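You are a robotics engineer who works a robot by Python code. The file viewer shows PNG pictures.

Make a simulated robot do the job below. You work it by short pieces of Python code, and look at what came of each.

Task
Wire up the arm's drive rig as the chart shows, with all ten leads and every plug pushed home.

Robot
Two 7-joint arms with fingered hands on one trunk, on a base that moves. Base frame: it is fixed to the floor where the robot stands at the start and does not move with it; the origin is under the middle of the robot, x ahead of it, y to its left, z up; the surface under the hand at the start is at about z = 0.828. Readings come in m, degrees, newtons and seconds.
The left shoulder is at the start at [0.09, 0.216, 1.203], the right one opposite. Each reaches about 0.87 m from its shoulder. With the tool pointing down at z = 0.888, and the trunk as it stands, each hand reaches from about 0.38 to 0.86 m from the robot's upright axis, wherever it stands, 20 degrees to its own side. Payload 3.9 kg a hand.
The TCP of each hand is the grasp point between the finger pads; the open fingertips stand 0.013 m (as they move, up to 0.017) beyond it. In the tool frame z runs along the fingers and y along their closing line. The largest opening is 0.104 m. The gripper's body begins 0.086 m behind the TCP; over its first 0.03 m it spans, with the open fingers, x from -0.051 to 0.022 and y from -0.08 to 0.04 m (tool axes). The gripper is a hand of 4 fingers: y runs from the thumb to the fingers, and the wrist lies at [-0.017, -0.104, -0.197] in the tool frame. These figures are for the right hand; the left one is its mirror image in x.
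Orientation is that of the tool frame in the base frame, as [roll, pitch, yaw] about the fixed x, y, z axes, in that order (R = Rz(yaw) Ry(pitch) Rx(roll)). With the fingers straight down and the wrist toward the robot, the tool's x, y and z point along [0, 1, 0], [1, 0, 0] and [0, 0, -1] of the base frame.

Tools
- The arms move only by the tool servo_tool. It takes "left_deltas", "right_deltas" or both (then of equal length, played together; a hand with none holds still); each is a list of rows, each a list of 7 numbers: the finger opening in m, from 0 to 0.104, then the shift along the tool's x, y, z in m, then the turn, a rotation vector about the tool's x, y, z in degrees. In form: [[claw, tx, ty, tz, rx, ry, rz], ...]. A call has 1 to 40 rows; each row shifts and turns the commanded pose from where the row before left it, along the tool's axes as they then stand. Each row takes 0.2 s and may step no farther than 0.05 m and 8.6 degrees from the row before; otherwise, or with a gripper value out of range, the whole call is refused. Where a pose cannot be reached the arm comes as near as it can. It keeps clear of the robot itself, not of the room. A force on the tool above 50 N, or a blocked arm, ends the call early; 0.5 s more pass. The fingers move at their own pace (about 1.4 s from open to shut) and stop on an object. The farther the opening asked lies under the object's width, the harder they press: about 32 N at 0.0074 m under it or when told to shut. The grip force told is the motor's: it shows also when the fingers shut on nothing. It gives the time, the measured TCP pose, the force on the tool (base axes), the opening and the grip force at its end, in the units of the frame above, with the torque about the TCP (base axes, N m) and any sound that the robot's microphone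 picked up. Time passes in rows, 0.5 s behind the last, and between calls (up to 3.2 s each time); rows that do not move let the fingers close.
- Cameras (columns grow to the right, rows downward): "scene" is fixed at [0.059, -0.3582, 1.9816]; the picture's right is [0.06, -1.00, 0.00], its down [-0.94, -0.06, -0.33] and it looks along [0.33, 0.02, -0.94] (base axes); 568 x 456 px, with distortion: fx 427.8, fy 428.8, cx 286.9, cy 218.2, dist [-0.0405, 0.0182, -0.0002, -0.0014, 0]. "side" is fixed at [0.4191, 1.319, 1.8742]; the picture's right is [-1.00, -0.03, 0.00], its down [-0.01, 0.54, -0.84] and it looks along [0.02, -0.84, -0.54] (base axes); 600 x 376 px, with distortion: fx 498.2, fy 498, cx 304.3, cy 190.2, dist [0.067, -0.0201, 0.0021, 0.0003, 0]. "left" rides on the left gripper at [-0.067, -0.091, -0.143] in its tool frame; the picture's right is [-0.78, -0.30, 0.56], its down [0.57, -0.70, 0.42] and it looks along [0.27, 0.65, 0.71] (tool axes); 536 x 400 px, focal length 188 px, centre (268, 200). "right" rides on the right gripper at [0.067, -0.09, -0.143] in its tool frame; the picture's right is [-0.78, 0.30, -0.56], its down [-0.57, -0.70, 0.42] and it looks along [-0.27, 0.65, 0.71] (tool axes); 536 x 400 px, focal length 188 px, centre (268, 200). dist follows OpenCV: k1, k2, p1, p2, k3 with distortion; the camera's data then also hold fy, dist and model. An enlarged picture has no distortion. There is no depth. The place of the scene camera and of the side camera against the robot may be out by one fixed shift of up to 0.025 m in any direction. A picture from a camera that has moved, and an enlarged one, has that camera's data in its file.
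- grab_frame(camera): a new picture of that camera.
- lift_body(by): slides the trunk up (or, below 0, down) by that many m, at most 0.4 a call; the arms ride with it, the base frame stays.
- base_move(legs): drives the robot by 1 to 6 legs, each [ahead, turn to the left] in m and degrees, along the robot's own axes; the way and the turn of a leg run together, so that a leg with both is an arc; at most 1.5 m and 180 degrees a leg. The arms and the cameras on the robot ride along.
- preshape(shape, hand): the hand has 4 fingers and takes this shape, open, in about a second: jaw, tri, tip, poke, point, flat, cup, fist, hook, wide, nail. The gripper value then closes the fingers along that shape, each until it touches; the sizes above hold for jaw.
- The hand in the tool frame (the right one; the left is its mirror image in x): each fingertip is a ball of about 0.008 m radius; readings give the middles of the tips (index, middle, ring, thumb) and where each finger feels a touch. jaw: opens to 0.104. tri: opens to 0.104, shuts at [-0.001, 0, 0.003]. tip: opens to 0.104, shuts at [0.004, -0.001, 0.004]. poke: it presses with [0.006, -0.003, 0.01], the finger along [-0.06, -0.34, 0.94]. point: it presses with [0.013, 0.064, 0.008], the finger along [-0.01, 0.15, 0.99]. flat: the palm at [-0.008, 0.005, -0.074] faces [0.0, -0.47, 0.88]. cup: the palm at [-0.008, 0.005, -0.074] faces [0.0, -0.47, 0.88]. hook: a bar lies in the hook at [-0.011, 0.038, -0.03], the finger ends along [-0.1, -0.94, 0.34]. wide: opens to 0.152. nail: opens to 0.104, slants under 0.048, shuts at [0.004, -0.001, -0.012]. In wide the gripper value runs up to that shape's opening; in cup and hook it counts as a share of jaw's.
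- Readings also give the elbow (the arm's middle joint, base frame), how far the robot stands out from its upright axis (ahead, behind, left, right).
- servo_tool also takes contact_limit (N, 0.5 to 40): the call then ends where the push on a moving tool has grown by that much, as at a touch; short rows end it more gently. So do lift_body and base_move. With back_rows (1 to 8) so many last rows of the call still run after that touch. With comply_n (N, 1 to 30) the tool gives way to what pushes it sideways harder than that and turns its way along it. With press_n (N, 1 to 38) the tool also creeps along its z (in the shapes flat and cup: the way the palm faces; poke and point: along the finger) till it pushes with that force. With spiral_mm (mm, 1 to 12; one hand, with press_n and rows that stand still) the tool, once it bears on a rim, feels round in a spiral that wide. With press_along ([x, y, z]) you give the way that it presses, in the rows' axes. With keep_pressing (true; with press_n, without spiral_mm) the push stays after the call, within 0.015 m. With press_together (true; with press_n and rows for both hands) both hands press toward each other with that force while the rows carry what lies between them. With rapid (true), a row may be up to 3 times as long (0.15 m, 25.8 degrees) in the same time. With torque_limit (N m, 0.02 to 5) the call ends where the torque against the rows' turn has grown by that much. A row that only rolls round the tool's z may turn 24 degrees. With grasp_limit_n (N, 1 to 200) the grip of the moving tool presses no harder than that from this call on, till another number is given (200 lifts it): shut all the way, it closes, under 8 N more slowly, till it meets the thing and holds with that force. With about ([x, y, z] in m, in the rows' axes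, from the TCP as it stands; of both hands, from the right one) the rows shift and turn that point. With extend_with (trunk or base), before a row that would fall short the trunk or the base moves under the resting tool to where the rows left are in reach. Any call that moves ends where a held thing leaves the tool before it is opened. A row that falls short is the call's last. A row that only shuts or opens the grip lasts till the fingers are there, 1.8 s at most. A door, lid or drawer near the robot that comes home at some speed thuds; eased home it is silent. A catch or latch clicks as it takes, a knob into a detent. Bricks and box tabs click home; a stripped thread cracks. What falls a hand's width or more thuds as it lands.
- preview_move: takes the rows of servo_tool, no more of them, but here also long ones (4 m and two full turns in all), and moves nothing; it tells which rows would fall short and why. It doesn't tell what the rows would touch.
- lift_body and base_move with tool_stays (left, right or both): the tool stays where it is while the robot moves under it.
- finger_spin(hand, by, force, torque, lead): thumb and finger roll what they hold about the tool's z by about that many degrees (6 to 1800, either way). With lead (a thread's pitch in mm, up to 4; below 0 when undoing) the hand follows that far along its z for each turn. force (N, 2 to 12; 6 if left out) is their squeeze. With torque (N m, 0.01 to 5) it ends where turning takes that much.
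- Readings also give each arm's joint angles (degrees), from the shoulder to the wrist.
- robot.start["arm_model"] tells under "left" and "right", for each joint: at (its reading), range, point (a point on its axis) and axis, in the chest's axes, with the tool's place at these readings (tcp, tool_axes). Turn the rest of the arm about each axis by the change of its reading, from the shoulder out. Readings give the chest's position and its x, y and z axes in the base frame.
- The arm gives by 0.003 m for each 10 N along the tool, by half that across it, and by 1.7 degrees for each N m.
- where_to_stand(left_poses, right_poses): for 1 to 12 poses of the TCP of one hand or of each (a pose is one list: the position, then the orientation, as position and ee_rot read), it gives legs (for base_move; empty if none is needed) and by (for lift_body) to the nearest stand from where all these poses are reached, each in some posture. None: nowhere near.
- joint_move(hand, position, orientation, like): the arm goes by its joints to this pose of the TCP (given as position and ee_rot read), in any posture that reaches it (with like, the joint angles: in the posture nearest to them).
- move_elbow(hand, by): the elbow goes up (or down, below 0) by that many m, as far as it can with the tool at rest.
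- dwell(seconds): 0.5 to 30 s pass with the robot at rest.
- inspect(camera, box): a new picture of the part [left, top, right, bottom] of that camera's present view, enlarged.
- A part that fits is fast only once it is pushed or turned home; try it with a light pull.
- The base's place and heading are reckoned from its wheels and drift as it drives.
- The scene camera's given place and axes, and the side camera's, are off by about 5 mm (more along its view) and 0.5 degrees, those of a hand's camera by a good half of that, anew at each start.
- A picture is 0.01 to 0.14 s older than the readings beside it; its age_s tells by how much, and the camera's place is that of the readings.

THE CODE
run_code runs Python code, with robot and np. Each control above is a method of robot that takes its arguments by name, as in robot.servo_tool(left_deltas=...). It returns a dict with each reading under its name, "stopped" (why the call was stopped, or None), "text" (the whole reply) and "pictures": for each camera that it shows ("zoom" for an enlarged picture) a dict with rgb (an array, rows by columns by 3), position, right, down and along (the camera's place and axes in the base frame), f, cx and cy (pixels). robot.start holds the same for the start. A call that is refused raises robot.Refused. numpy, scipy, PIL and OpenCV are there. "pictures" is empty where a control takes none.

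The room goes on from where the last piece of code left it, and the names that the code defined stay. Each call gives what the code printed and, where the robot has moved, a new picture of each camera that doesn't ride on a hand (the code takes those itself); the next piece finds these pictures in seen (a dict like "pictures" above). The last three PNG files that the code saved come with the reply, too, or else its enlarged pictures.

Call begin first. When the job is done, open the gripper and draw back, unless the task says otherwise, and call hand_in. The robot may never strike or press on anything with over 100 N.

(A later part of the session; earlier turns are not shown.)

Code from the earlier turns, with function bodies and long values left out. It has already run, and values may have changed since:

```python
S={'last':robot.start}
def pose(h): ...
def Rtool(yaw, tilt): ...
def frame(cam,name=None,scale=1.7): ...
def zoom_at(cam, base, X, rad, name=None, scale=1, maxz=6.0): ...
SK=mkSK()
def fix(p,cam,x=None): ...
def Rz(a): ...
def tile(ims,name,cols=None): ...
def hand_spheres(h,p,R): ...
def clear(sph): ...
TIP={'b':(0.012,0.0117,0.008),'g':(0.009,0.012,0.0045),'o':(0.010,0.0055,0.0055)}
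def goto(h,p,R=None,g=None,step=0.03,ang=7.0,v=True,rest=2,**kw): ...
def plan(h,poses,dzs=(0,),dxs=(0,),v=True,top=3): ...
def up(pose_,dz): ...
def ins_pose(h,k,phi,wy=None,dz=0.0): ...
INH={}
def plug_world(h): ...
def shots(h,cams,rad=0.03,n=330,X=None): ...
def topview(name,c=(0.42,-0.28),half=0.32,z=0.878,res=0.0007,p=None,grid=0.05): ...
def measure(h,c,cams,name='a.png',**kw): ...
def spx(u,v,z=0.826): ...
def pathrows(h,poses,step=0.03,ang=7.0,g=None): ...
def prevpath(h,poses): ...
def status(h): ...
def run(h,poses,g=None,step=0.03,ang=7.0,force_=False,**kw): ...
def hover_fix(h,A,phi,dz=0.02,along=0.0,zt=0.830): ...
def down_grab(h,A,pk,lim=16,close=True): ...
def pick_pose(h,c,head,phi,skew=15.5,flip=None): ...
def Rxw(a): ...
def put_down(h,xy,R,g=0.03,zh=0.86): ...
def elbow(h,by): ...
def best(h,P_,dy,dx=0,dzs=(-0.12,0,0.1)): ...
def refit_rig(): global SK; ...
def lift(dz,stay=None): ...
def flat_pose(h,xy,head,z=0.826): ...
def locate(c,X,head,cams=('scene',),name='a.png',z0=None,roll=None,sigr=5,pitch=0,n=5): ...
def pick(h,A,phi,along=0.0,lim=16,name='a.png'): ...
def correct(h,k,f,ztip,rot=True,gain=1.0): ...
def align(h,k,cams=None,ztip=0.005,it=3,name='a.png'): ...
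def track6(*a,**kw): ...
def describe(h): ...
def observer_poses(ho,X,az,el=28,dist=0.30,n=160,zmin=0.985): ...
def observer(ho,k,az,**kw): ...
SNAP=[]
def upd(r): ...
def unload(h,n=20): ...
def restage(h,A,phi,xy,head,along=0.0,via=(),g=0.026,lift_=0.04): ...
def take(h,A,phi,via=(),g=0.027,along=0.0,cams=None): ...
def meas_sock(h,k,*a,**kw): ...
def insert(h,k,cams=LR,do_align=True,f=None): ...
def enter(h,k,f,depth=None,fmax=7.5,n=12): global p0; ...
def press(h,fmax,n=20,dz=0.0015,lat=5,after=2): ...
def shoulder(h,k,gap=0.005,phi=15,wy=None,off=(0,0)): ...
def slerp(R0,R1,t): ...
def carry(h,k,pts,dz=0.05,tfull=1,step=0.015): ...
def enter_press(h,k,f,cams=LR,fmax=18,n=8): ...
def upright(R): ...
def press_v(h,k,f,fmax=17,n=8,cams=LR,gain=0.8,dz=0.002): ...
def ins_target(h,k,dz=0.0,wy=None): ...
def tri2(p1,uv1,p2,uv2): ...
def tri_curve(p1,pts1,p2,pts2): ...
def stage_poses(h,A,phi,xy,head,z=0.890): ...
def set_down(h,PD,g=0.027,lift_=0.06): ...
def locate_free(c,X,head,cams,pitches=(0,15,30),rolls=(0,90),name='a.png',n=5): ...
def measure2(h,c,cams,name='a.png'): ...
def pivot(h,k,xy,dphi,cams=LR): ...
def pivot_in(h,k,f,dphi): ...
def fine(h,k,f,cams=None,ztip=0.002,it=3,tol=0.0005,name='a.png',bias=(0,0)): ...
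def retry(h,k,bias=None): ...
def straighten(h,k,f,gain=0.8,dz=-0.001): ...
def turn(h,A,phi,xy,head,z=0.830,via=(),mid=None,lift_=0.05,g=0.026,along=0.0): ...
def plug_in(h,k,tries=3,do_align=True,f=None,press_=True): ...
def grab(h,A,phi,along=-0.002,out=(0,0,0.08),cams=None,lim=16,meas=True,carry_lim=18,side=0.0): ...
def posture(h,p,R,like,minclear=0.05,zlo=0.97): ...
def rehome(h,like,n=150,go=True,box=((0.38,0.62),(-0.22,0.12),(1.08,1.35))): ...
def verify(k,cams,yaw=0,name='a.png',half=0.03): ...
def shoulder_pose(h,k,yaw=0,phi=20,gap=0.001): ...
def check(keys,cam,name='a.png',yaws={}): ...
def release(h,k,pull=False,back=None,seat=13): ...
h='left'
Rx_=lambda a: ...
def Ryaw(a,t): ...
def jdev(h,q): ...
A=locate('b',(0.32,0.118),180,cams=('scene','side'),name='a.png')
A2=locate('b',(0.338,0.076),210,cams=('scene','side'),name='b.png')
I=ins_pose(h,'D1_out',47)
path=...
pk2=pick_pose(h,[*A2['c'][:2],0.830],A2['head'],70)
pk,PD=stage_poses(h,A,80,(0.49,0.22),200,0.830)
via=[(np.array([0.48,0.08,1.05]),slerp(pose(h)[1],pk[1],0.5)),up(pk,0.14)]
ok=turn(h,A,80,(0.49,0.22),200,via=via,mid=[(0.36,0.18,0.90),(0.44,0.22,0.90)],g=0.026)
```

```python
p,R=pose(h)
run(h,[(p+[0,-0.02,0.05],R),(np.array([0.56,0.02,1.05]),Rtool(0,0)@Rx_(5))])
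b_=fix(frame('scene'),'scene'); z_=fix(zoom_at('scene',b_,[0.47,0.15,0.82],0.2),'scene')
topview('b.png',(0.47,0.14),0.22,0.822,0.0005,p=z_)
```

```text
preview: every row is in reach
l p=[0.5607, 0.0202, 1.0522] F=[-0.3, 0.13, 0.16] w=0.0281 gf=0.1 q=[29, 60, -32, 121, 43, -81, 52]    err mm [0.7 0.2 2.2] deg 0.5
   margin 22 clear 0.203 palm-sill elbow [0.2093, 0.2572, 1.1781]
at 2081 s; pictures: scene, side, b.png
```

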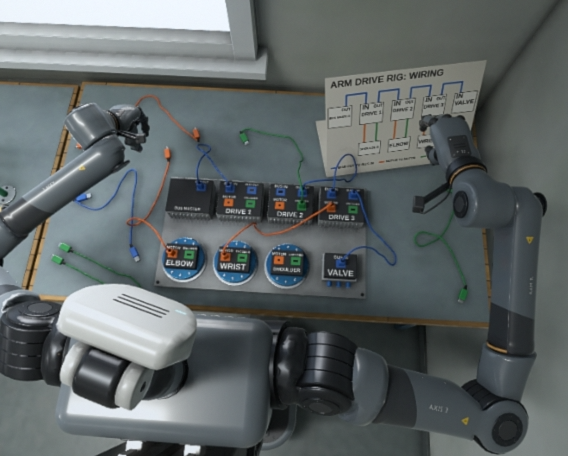

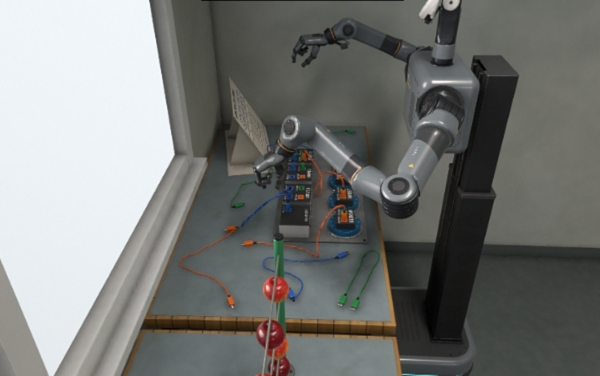

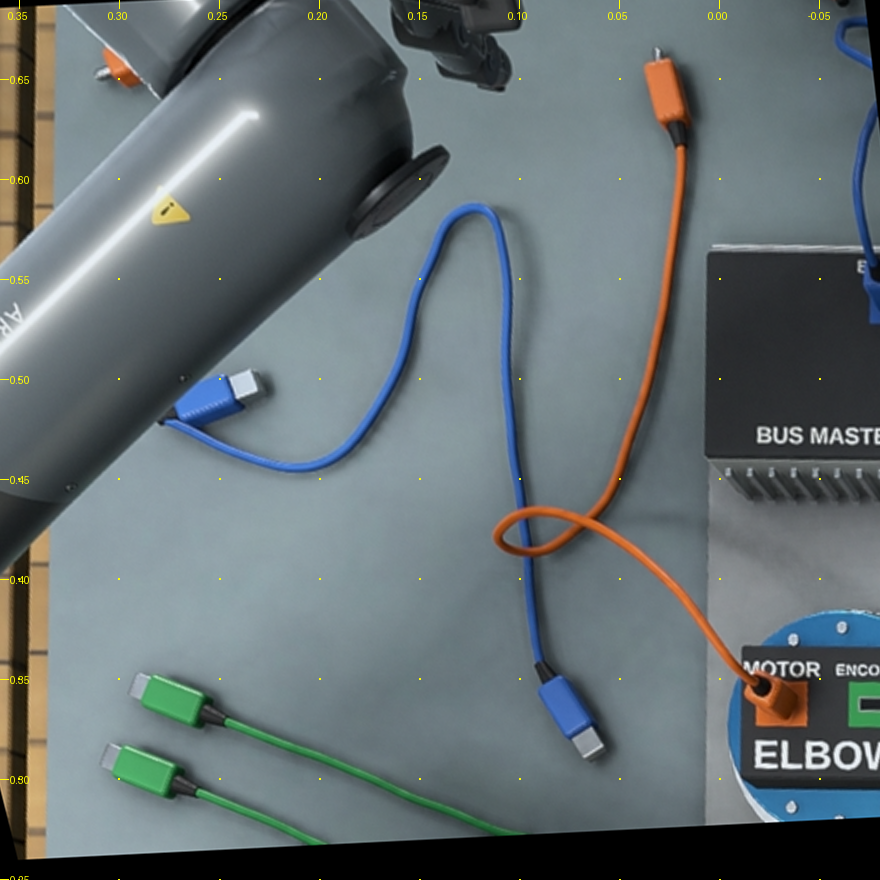

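```python
run(h,[(np.array([0.58,-0.06,1.05]),Rtool(20,0)@Rx_(5))])
A=locate('b',(0.489,0.255),-69,cams=('scene','side'),name='a.png'); A['col']='b'
pk=pick_pose(h,[*A['c'][:2],0.830],A['head'],47); I=ins_pose(h,'D1_out',47)
path=[up(pk,0.08),pk,up(pk,0.08),(np.array([0.53,0.15,1.02]),slerp(pk[1],I[1],0.4)),(np.array([0.52,-0.06,1.06]),slerp(pk[1],I[1],0.8)),up(I,0.08),I]
c_=plan(h,path,dzs=(0,-0.07,0.07),top=5); prevpath(h,[up(pk,0.2)]+path)
```

```text
preview: every row is in reach
l p=[0.5808, -0.0598, 1.049] F=[0.21, 0.01, -0.18] w=0.0281 gf=0.0 q=[42, 43, -44, 113, 30, -98, 77]    err mm [ 0.8  0.2 -1. ] deg 0.2
   margin 16 clear 0.189 palm-sill elbow [0.2793, 0.1827, 1.1508]
  roll 0 score 59;  roll 90 score 55; -> b [0.4886 0.2549 0.826 ] head -69.9 pitch -0.9 bank -1.1 roll 0 ['side'] off [ 0.4 -0.1]
  dz 0.07 dx 0 margin 21 q0 [ -5  80 -43  89  28   6 108] q1 [ 20  31 -67  87 -47 -18  36] clear 0.030 cam-motors body 0.108
  dz 0.07 dx 0 margin 17 q0 [ -8  78 -31  95  91  -7  44] q1 [  9  24 -57  89 -31 -16   6] clear 0.030 cam-motors body 0.082
  dz 0.07 dx 0 margin 14 q0 [-13  33  15  93  63 -49  25] q1 [  0  14 -47  93  -7 -19 -32] clear 0.030 cam-motors body 0.054
  dz 0.07 dx 0 margin 13 q0 [ 24  -4  68  89  23 -83 -11] q1 [ -6   5 -39  96   9 -23 -60] clear 0.030 cam-motors body 0.012
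  dz 0 dx 0 margin 11 q0 [-13  92 -34 101  39   4 105] q1 [ 28  40 -74 102 -30 -29  29] clear 0.030 cam-motors body 0.120
preview: every row is in reach
at 2082 s; pictures: scene, side, a.png
```

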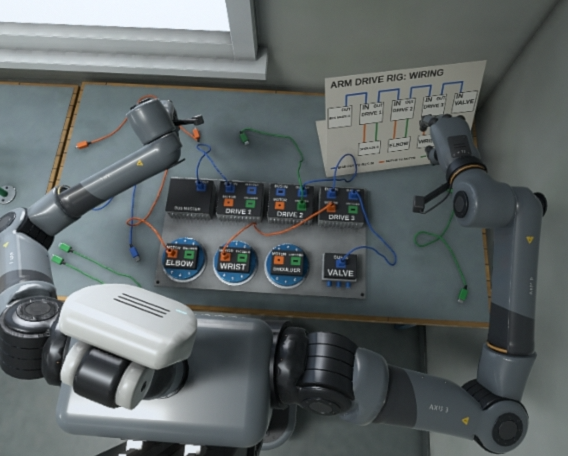

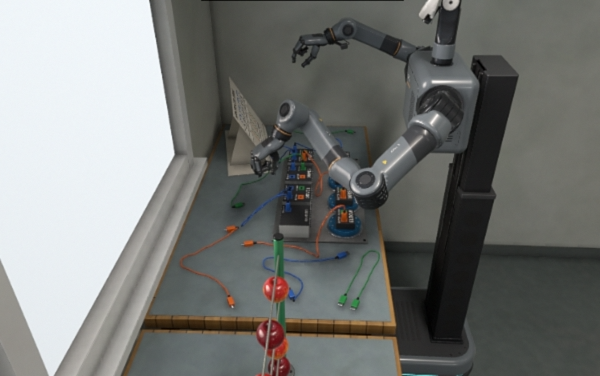

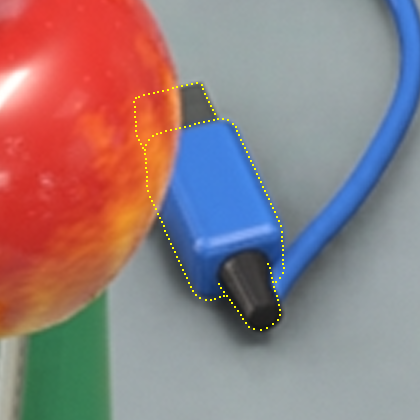

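```python
lift(0.06)
ok=run(h,[(np.array([0.52,0.14,1.03]),slerp(pose(h)[1],pk[1],0.6)),up(pk,0.12),up(pk,0.07)],g=0.024)
if ok: ok=grab(h,A,46,along=-0.001,out=(0.02,-0.04,0.08),cams=('left','side','scene')); print(ok)
```

```text
chest z 1.35 L [0.5809, -0.059, 1.1086] R [0.4981, -0.6212, 1.2896] None
preview: every row is in reach
l p=[0.4854, 0.2581, 0.9009] F=[-0.17, -0.2, -0.61] w=0.0266 gf=0.1 q=[-17, 58, -6, 94, 77, -26, 37]    err mm [-0.7 -1.7  0.9] deg 0.2
   margin 49 clear 0.107 palm-pole elbow [0.0286, 0.2683, 1.2036]
hand camera sees plug shifted by [-1.3 -2.1  0. ] score 54
settled err mm [ 0.   0.1 -0.5]
l p=[0.4843, 0.2604, 0.8308] F=[-0.1, 0.0, 2.3] w=0.0245 gf=0.0 q=[-10, 50, -9, 80, 86, -25, 20] STOP stopped in row 13 (left hand): the force on the tool changed by as much as was asked; the    err mm [-0.6  1.1  6.9] deg 0.5
tips [0.8303 0.8323]
[-0.0069, 0.0069, 0.0043] [0.0005, -0.019, 0.0027]
l p=[0.5041, 0.2192, 0.9103] F=[0.8, 0.1, -0.1] w=0.0079 gf=15.9 q=[-15, 53, -7, 98, 63, -28, 49]   [' [[-0.0041, 0.0033, 0.0029], -, -, [0.0002, -0.0118, 0.0025]]'] err mm [-0.3 -1.8  2.6] deg 0.3
phi 44.6 slew -14.0 pinch [0.3 4.8 5.6] | axis [ 0.113 -0.993 -0.033] width [0.987 0.108 0.118] tip [0.5055 0.1875 0.9033]
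True
at 2103 s; pictures: scene, side, a.png
```

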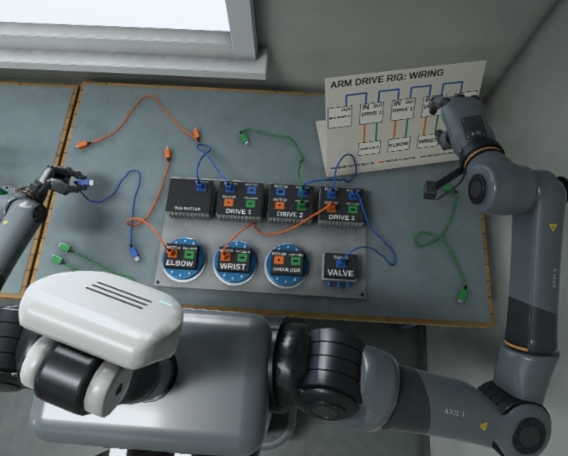

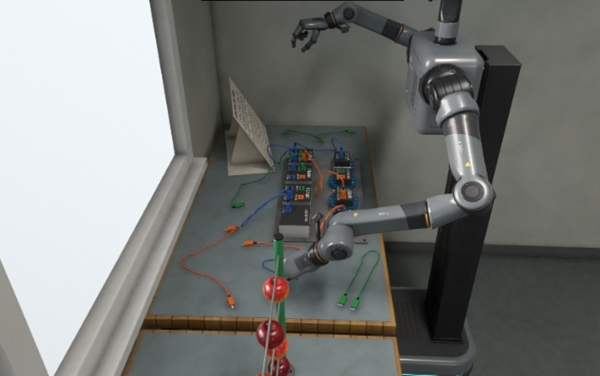

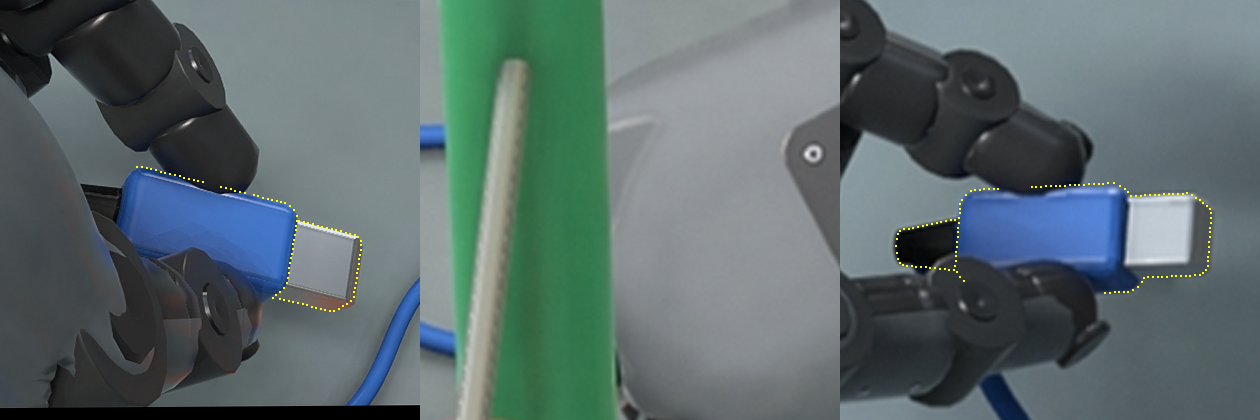

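```python
print(S['last']['left_fingertips'])
f=measure(h,'b',('left','scene'),'a.png',n=8,jr=4,sigr=8)
for k in ('D1_out','D2_in'):
    I=ins_target(h,k); print(k,np.round(I[0],3),np.round(I[1],2).tolist(),[(np.round(x,3).tolist(),n) for x,r,n in hand_spheres(h,*I)])
```

```text
[[-0.0076, 0.0076, 0.0041], [0.0115, -0.0015, -0.0569], [0.0302, -0.0051, -0.0646], [0.005, -0.0165, 0.0021]]
phi 43.0 slew -17.9 pinch [0.8 5.3 5.6] | axis [ 0.044 -0.997 -0.057] width [0.942 0.023 0.334] tip [0.5046 0.1886 0.9016]
D1_out [ 0.508 -0.244  0.897] [[0.51, 0.46, 0.72], [0.67, -0.74, 0.0], [0.54, 0.48, -0.69]] [([0.382, -0.185, 0.975], 'wrist'), ([0.329, -0.222, 0.916], 'cam'), ([0.425, -0.222, 0.97], 'palm'), ([0.458, -0.251, 0.975], 'palm')]
D2_in [ 0.507 -0.324  0.897] [[0.51, 0.46, 0.72], [0.67, -0.74, 0.0], [0.54, 0.48, -0.69]] [([0.381, -0.265, 0.975], 'wrist'), ([0.328, -0.302, 0.916], 'cam'), ([0.424, -0.302, 0.97], 'palm'), ([0.457, -0.331, 0.975], 'palm')]
at 2103 s; pictures: a.png
```

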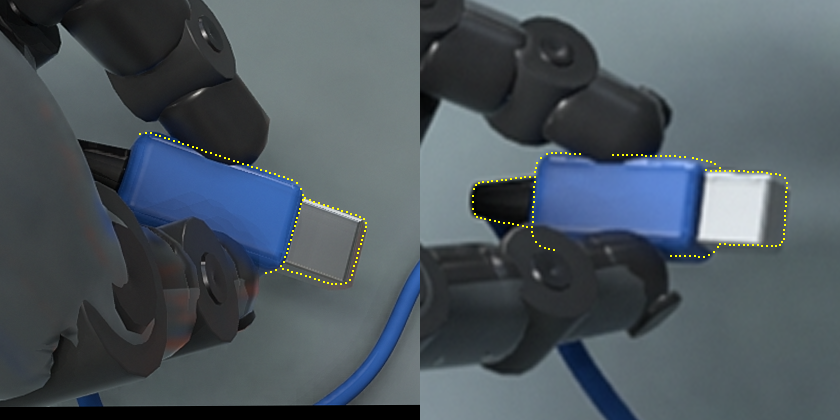

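```python
C,Rp=plug_world(h); p,R=pose(h)
Rd=Rz(np.radians(-35))  # plug flat, heading -35
a=Rp[:,0]; hd=np.degrees(np.arctan2(a[1],a[0])); Rn=Rz(np.radians(-35-hd))@R
PD=(np.array([0.50,0.258,0.826])-Rn@INH[h][0],Rn)
print(clear(hand_spheres(h,*PD)))
ok=prevpath(h,[up(PD,0.03),PD]) and run(h,[up(PD,0.025)],step=0.012) and set_down(h,PD); print(ok)
tile(shots(h,[h,'side','scene'],rad=0.07,n=400,X=np.array([0.5,0.258,0.826])),'a.png')
```

```text
(np.float64(0.038700836404487654), 'palm-table')
preview: every row is in reach
preview: every row is in reach
l p=[0.4987, 0.2589, 0.8572] F=[-0.44, 0.51, 0.2] w=0.0067 gf=18.7 q=[-12, 6, 9, 90, -20, -38, 106]   [' [[-0.0049, 0.004, 0.0044], -, -, [0.0009, -0.0112, 0.0033]]'] err mm [ 1.3 -2.  -0.7] deg 0.2
   margin 29 clear 0.063 palm-table elbow [0.0332, 0.0622, 1.0672]
l p=[0.4967, 0.2602, 0.833] F=[0.1, 0.0, 0.6] w=0.0073 gf=18.1 q=[-13, 12, 4, 84, -24, -34, 118] STOP stopped in row 9 (left hand): the force on the tool changed by as much as was asked; the c  [' [[-0.0048, 0.0039, 0.0045], -, -, [-0.0009, -0.012, 0.0031]]'] err mm [-0.7 -0.7 12.1] deg 0.5
True
at 2113 s; pictures: scene, side, a.png
```

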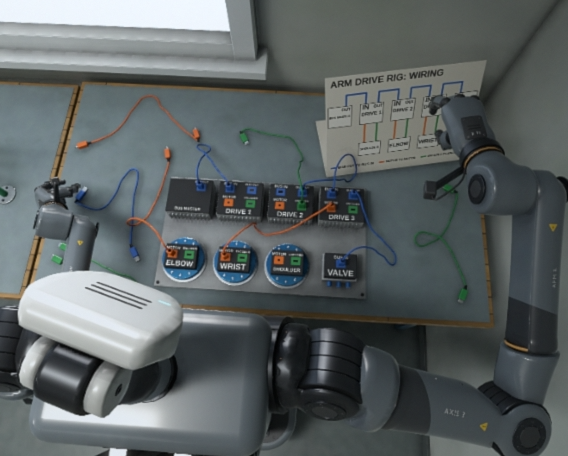

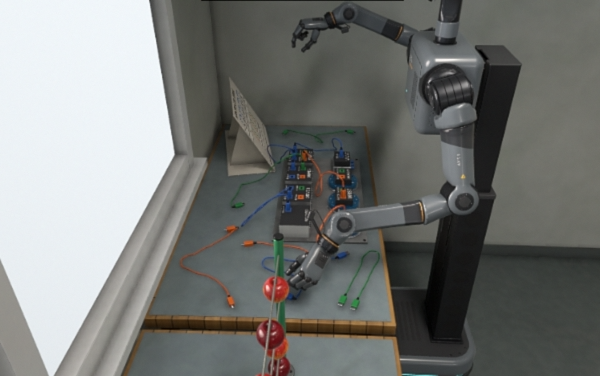

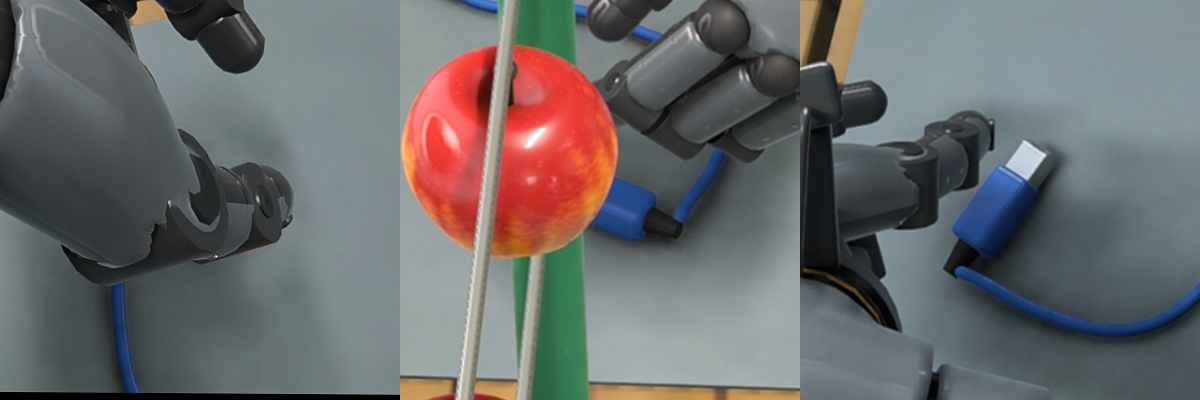

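```python
A=locate('b',(0.501,0.255),-33,cams=('scene',),name='a.png'); A['col']='b'
print(BODY['b'] if 'BODY' in globals() else '',TIP['b'])
```

```text
roll 0 score 83;  roll 90 score 83; -> b [0.495  0.2585 0.8264] head -27.3 pitch 0.3 bank 3.5 roll 0 ['scene'] off [-0. -0.]
 (0.012, 0.0117, 0.008)
at 2113 s; pictures: a.png
```

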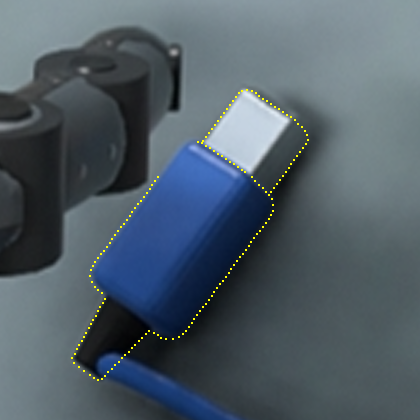

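```python
pk=pick_pose(h,[*A['c'][:2],0.830],A['head'],46)
ok=run(h,[up(pk,0.06)],g=0.026)
if ok: ok=grab(h,A,46,along=-0.001,out=(0.02,-0.04,0.08),cams=('left','scene')); print(ok)
print(S['last']['left_fingertips'])
I=ins_target(h,'D1_out'); print([(np.round(x,3).tolist(),n) for x,r,n in hand_spheres(h,*I)][:2])
```

```text
preview: every row is in reach
l p=[0.4886, 0.2614, 0.89] F=[-0.03, 0.1, -0.18] w=0.0259 gf=0.0 q=[-19, 22, 1, 98, -4, -38, 105]    err mm [-1.3  1.   0.1] deg 0.3
   margin 46 clear 0.094 palm-table elbow [-0.0042, 0.1368, 1.0965]
hand camera sees plug shifted by [ 0.6 -0.3  0. ] score 58
settled err mm [-0.4  0.   0.5]
l p=[0.4894, 0.2595, 0.8302] F=[-0.7, 0.0, 1.0] w=0.0264 gf=0.0 q=[-15, 17, 2, 85, -10, -29, 106] STOP stopped in row 14 (left hand): the force on the tool changed by as much as was asked; the   [' [[-0.0037, 0.021, 0.0135], -, [0.0378, 0.026, -0.0284], -]'] err mm [-0.1 -1.2  6.3] deg 0.4
tips [0.8298 0.8312]
[-0.008, 0.0096, 0.0045] [0.0014, -0.0155, 0.0027]
l p=[0.5092, 0.221, 0.9108] F=[-0.4, -0.3, -0.3] w=0.0106 gf=7.4 q=[-17, 18, 0, 102, -9, -44, 105]   [' [[-0.0061, 0.0062, 0.0041], -, -, [-0.0024, -0.0089, 0.0027]]'] err mm [-0.4  1.8  3.8] deg 0.1
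phi 40.3 slew -5.3 pinch [-0.5  2.4  2.5] | axis [ 0.841 -0.533 -0.096] width [0.542 0.827 0.149] tip [0.5362 0.2029 0.9055]
True
[[-0.0074, 0.011, 0.0035], [0.0107, -0.0028, -0.057], [0.0293, -0.0047, -0.0636], [-0.0001, -0.0149, 0.0026]]
[([0.408, -0.177, 1.001], 'wrist'), ([0.343, -0.19, 0.943], 'cam')]
at 2129 s; pictures: scene, side, a.png
```

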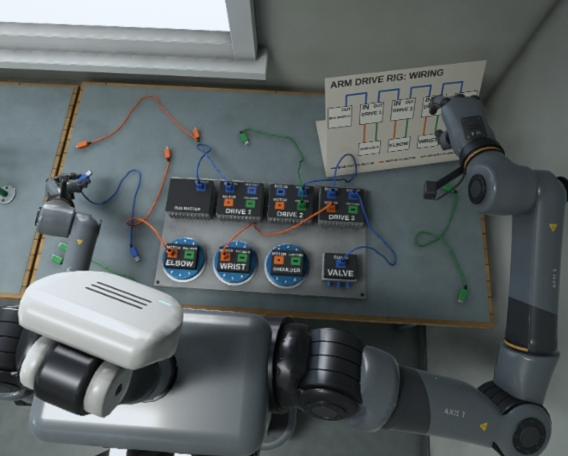

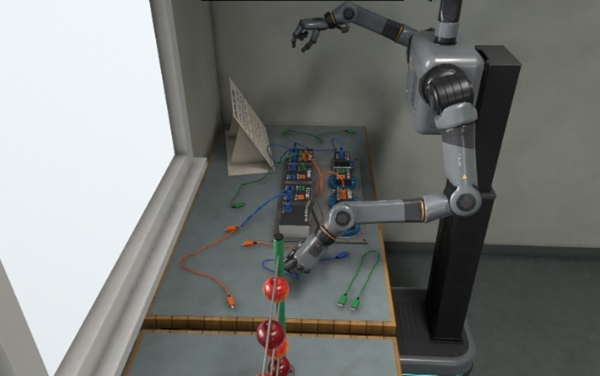

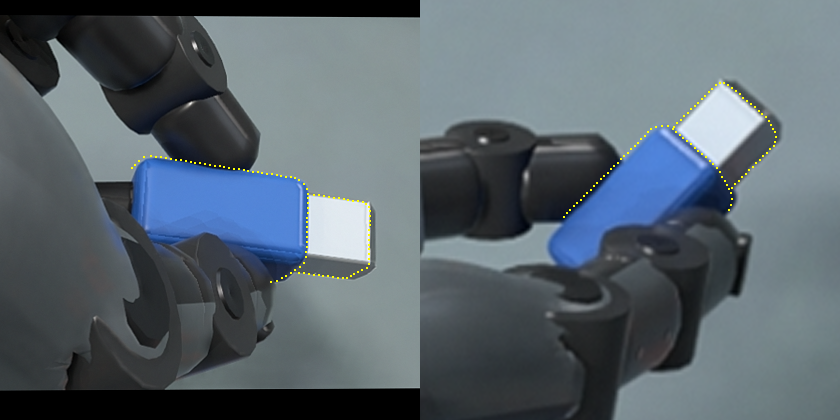

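```python
k='D1_out'
ok=carry(h,k,[(0.55,0.14,1.0),(0.54,-0.04,1.06),(0.52,-0.20,1.05)],dz=0.09,tfull=2)
print(ok)
if ok:
    ok=observer('right',k,-75); print(ok)
    f=measure2(h,'b',('left','right','scene'),'a.png')
    I=ins_target(h,k); print([(np.round(x,3).tolist(),n) for x,r,n in hand_spheres(h,*I)][:2])
z2=zoom_at('side',fix(frame('side'),'side'),[0.45,-0.08,0.9],0.2,'b.png',2)
```

```text
preview: every row is in reach
preview: every row is in reach
l p=[0.511, -0.2423, 0.9882] F=[0.34, 0.31, -0.27] w=0.0094 gf=7.9 q=[38, 43, -81, 108, -25, -39, 45]   [' [[-0.0062, 0.0061, 0.0041], -, -, [-0.0013, -0.0092, 0.0035]]'] err mm [-1.1  0.1 -0.6] deg 0.2
   margin 36 clear 0.133 cam-motors elbow [0.2544, 0.1808, 1.1871]
True
preview: every row is in reach
r p=[0.6562, -0.3237, 1.0383] F=[0.13, -0.07, -0.54] w=0.0281 gf=0.1 q=[31, 27, -16, 52, -69, 72, 16]    err mm [-3.3  1.8  0.9] deg 0.2
   margin 43 clear 0.080 palm-chart elbow [0.2459, -0.5285, 1.1523]
True
roll 0 score 147
roll 90 score 122
phi 44.7 slew -7.0 pinch [-0.8  1.4  4. ] | [[-0.08  0.1  -0.99]
 [ 0.02 -1.   -0.1 ]
 [-1.   -0.02  0.07]]
[([0.406, -0.162, 0.991], 'wrist'), ([0.346, -0.17, 0.928], 'cam')]
at 2146 s; pictures: scene, side, a.png, b.png
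```

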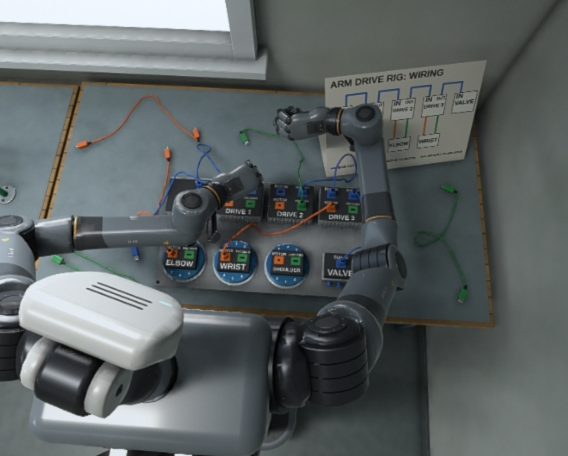

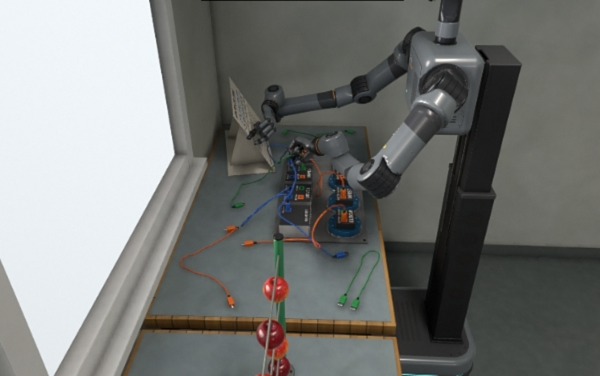

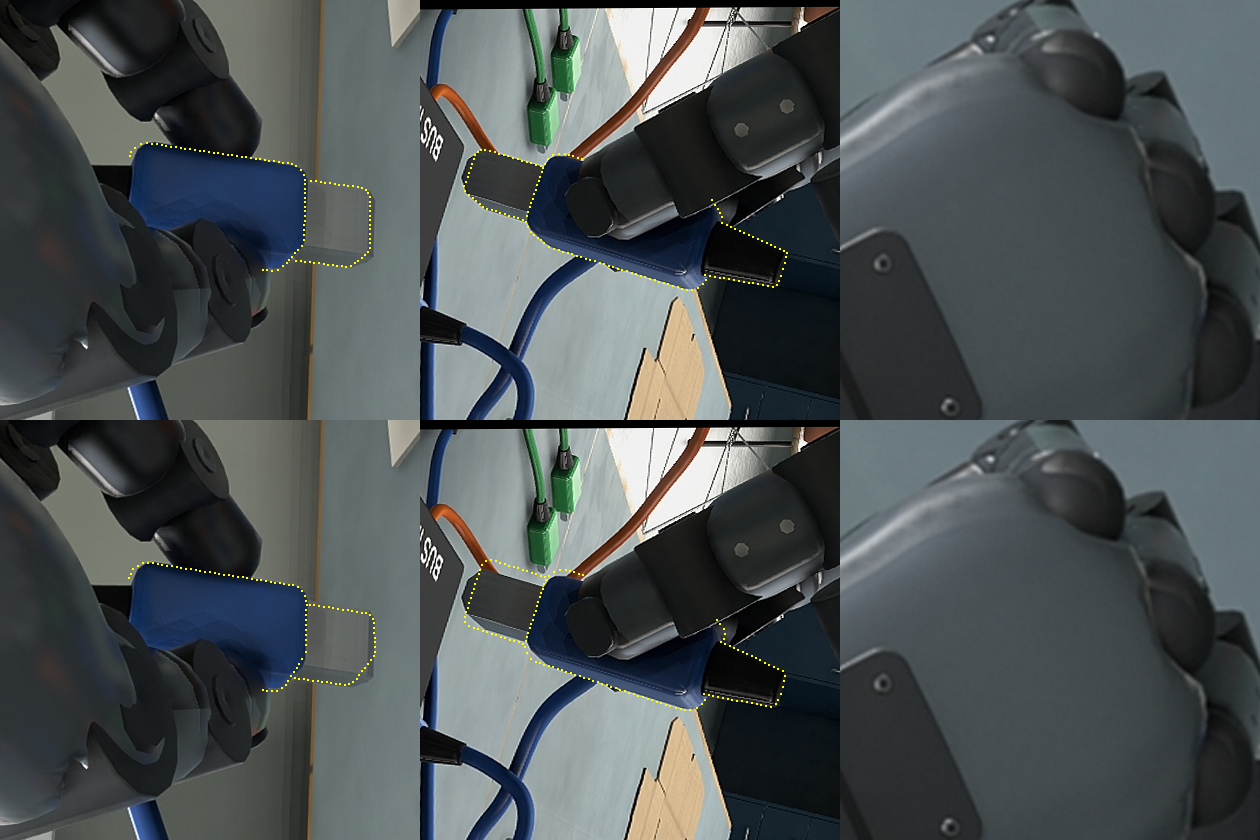

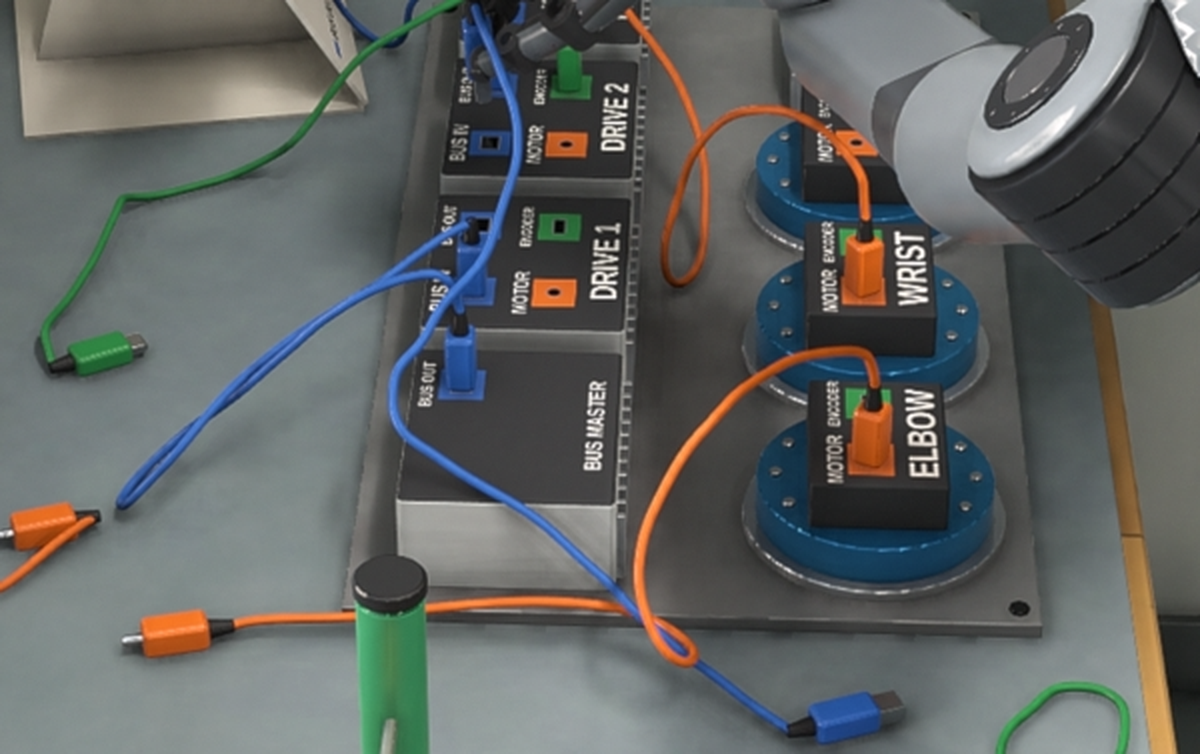

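```python
r=goto(h,*ins_target(h,k,0.028),step=0.006,ang=3,contact_limit=3)
X=np.array([0.335,-0.18,0.93])
tile(shots(h,['side','scene','right'],rad=0.07,n=450,X=X),'a.png')
```

```text
l p=[0.5115, -0.2415, 0.9276] F=[-0.52, -0.04, -0.25] w=0.0094 gf=8.2 q=[27, 38, -74, 93, -50, -22, 56]   [' [[-0.0062, 0.0058, 0.0043], -, -, [-0.0007, -0.0088, 0.0029]]'] err mm [ 1.3 -0.2  0.5] deg 0.4
at 2149 s; pictures: scene, side, a.png
```

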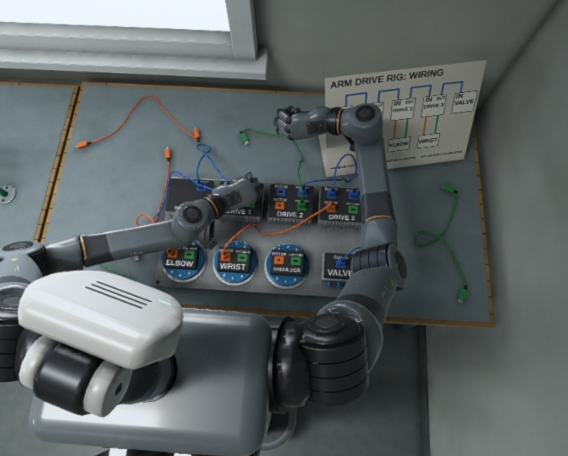

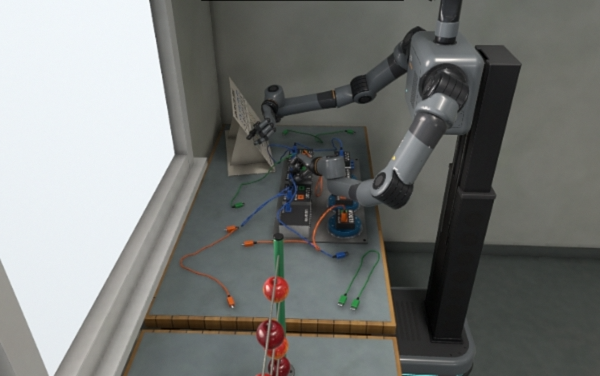

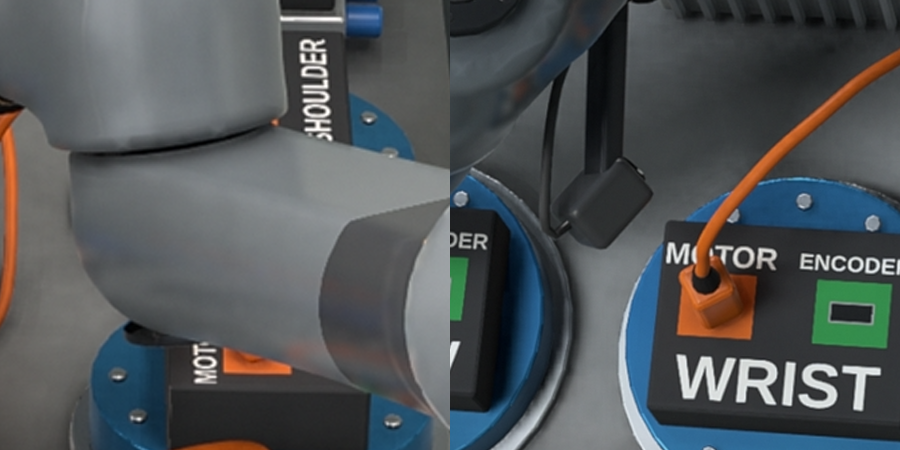

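```python
f,sn=plug_in(h,k); print(sn,SNAP[-2:])
```

```text
phi 44.4 slew -6.6 pinch [-2.   2.8  3.3]  | tip [-0.2 -0.  10.3] tilt [ 0.2 -0.8] yaw err -0.9 gap 22.3 sc 140 
phi 44.4 slew -6.9 pinch [-0.   2.4  3.6]  | tip [-0.7 -0.2  5.4] tilt [ 0.1 -0.5] yaw err -1.1 gap 17.4 sc 144 
phi 44.5 slew -6.7 pinch [-1.4  3.2  2.5]  | tip [0.  0.  1.1] tilt [-0.  -0.6] yaw err -0.6 gap 13.1 sc 150 
enter -0.8:-0.5(0,0)t-2 0.5:0.5(-0,0)t-2 -1.5:1.3(0,-0)t-2 -3.4:2.7(-0,-0)t-2 -4.9:3.8(0,0)t-3 -5.3:4.5(1,-0)t-3 -6.9:3.1(1,1)t-3 -6.9:5.1(0,-0)t-3
phi 43.4 slew -10.4 pinch [-0.4  2.2  2.9]  | tip [-0.1  0.5 -5.8] tilt [1.1 3. ] yaw err 0.2 gap 6.2 sc 99 
  d [ 0.4  1.2 -2. ] F [-1.3 -0.1  7.5] phi 45.2 slew -11.1 pinch [0.1 1.  1.2]  | tip [-0.5  0.5 -6.3] tilt [-0.6  3.6] yaw err -3.9 gap 5.6 sc 100 
  d [-0.2  1.4 -2. ] F [-0.6 -0.7  8.6] phi 43.7 slew -9.2 pinch [0.5 3.5 3.7]  | tip [ 0.   0.2 -7. ] tilt [1.  1.7] yaw err 0.6 gap 4.9 sc 96 
  d [ 0.4  0.7 -2. ] F [-1.2 -1.1 11.4] phi 43.7 slew -9.2 pinch [0.7 1.  2.8]  | tip [-0.   0.4 -7.7] tilt [1.  1.6] yaw err 0.4 gap 4.2 sc 95 
   SOUND 2162.6 ['heard: snap']
  d [ 0.4  0.6 -2. ] F [-0.6 -1.6  9.1] phi 44.0 slew -7.5 pinch [-0.8  1.6  1.9]  | tip [ -0.2   0.8 -12.3] tilt [0.7 0.1] yaw err 0.8 gap -0.3 sc 66 
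True [1746.7, 2162.6]
at 2163 s; pictures: scene, side, a.png, b.png
```

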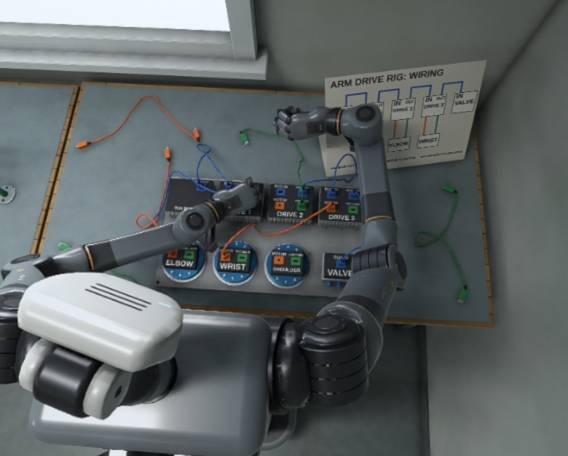

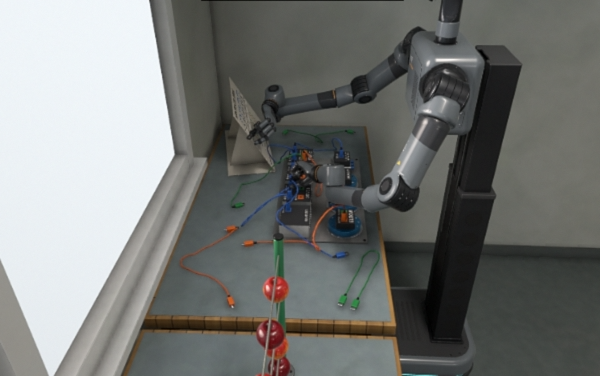

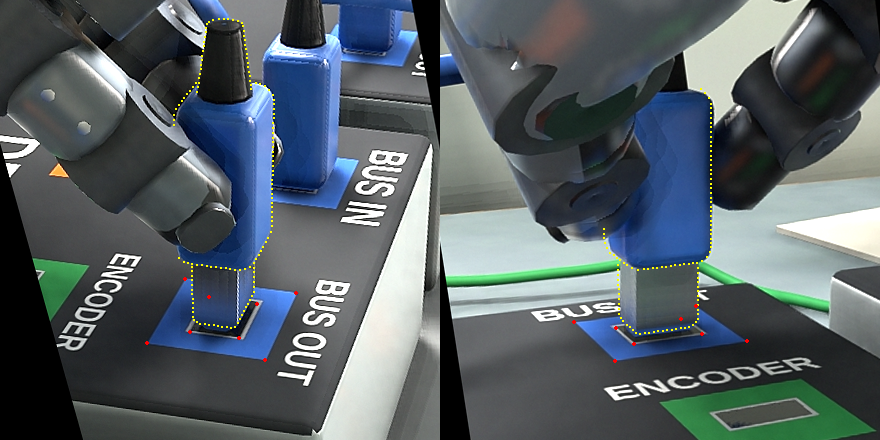

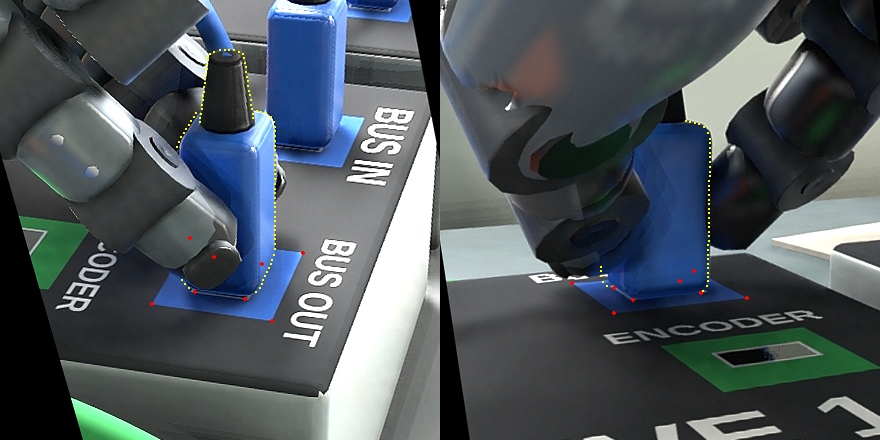

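```python
ok=release(h,k,back=[-0.02,0.02,0.07]); print(ok)
tile(shots(h,['side','scene','right','left'],rad=0.07,n=400,X=SK[k]+[0,0.02,0.04]),'a.png',cols=2)
```

```text
press -0.2:13(-1,-1) -0.5:16(-2,0)
done: 11 None
True
at 2177 s; pictures: scene, side, a.png
```

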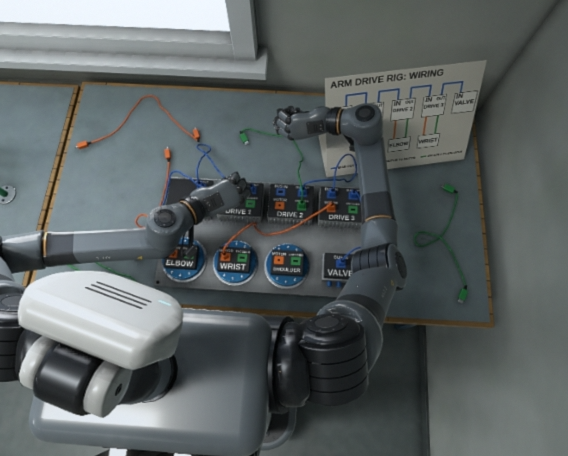

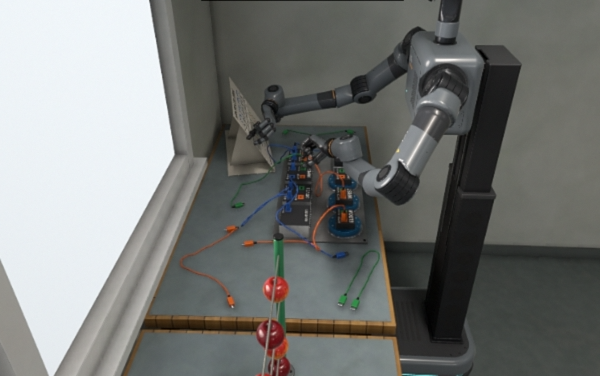

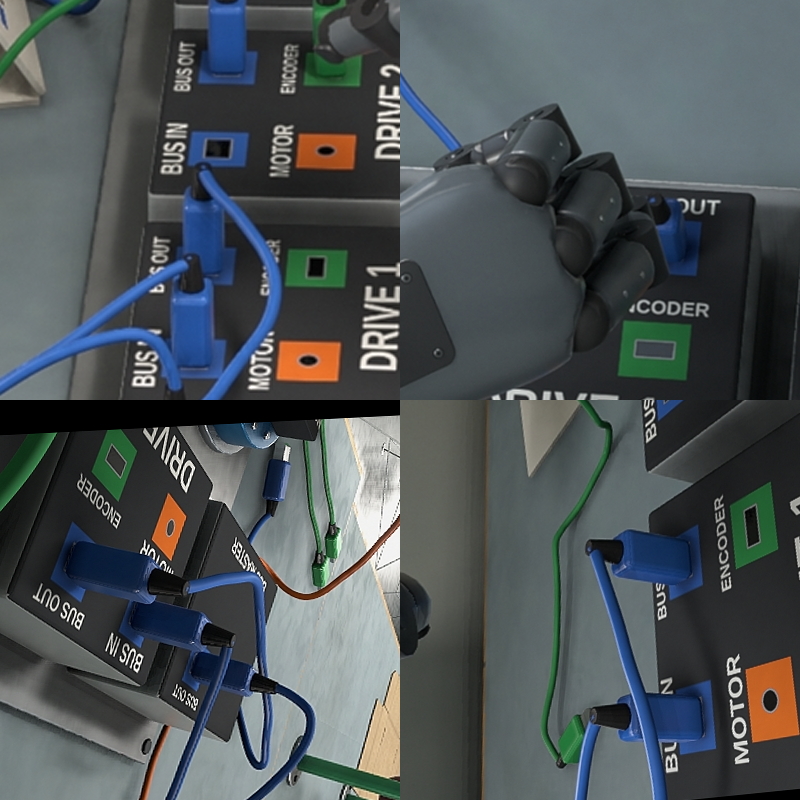

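```python
p,R=pose(h)
run(h,[(np.array([0.50,-0.15,1.08]),slerp(R,Rtool(0,0),0.5)),(np.array([0.58,-0.02,1.08]),Rtool(0,0)@Rx_(10))])
b_=fix(frame('scene'),'scene'); z_=fix(zoom_at('scene',b_,[0.47,-0.03,0.84],0.24),'scene')
topview('a.png',(0.47,-0.03),0.26,0.822,0.0005,p=z_)
z2=zoom_at('side',fix(frame('side'),'side'),[0.45,-0.0,0.87],0.16,'b.png',2)
```

```text
preview: every row is in reach
l p=[0.5785, -0.0235, 1.0795] F=[-0.03, 0.17, -0.11] w=0.0311 gf=0.0 q=[45, 60, -52, 114, 48, -76, 60]    err mm [-1.5 -3.5 -0.5] deg 0.5
   margin 30 clear 0.193 palm-sill elbow [0.259, 0.2397, 1.2755]
at 2181 s; pictures: scene, side, a.png, b.png
```

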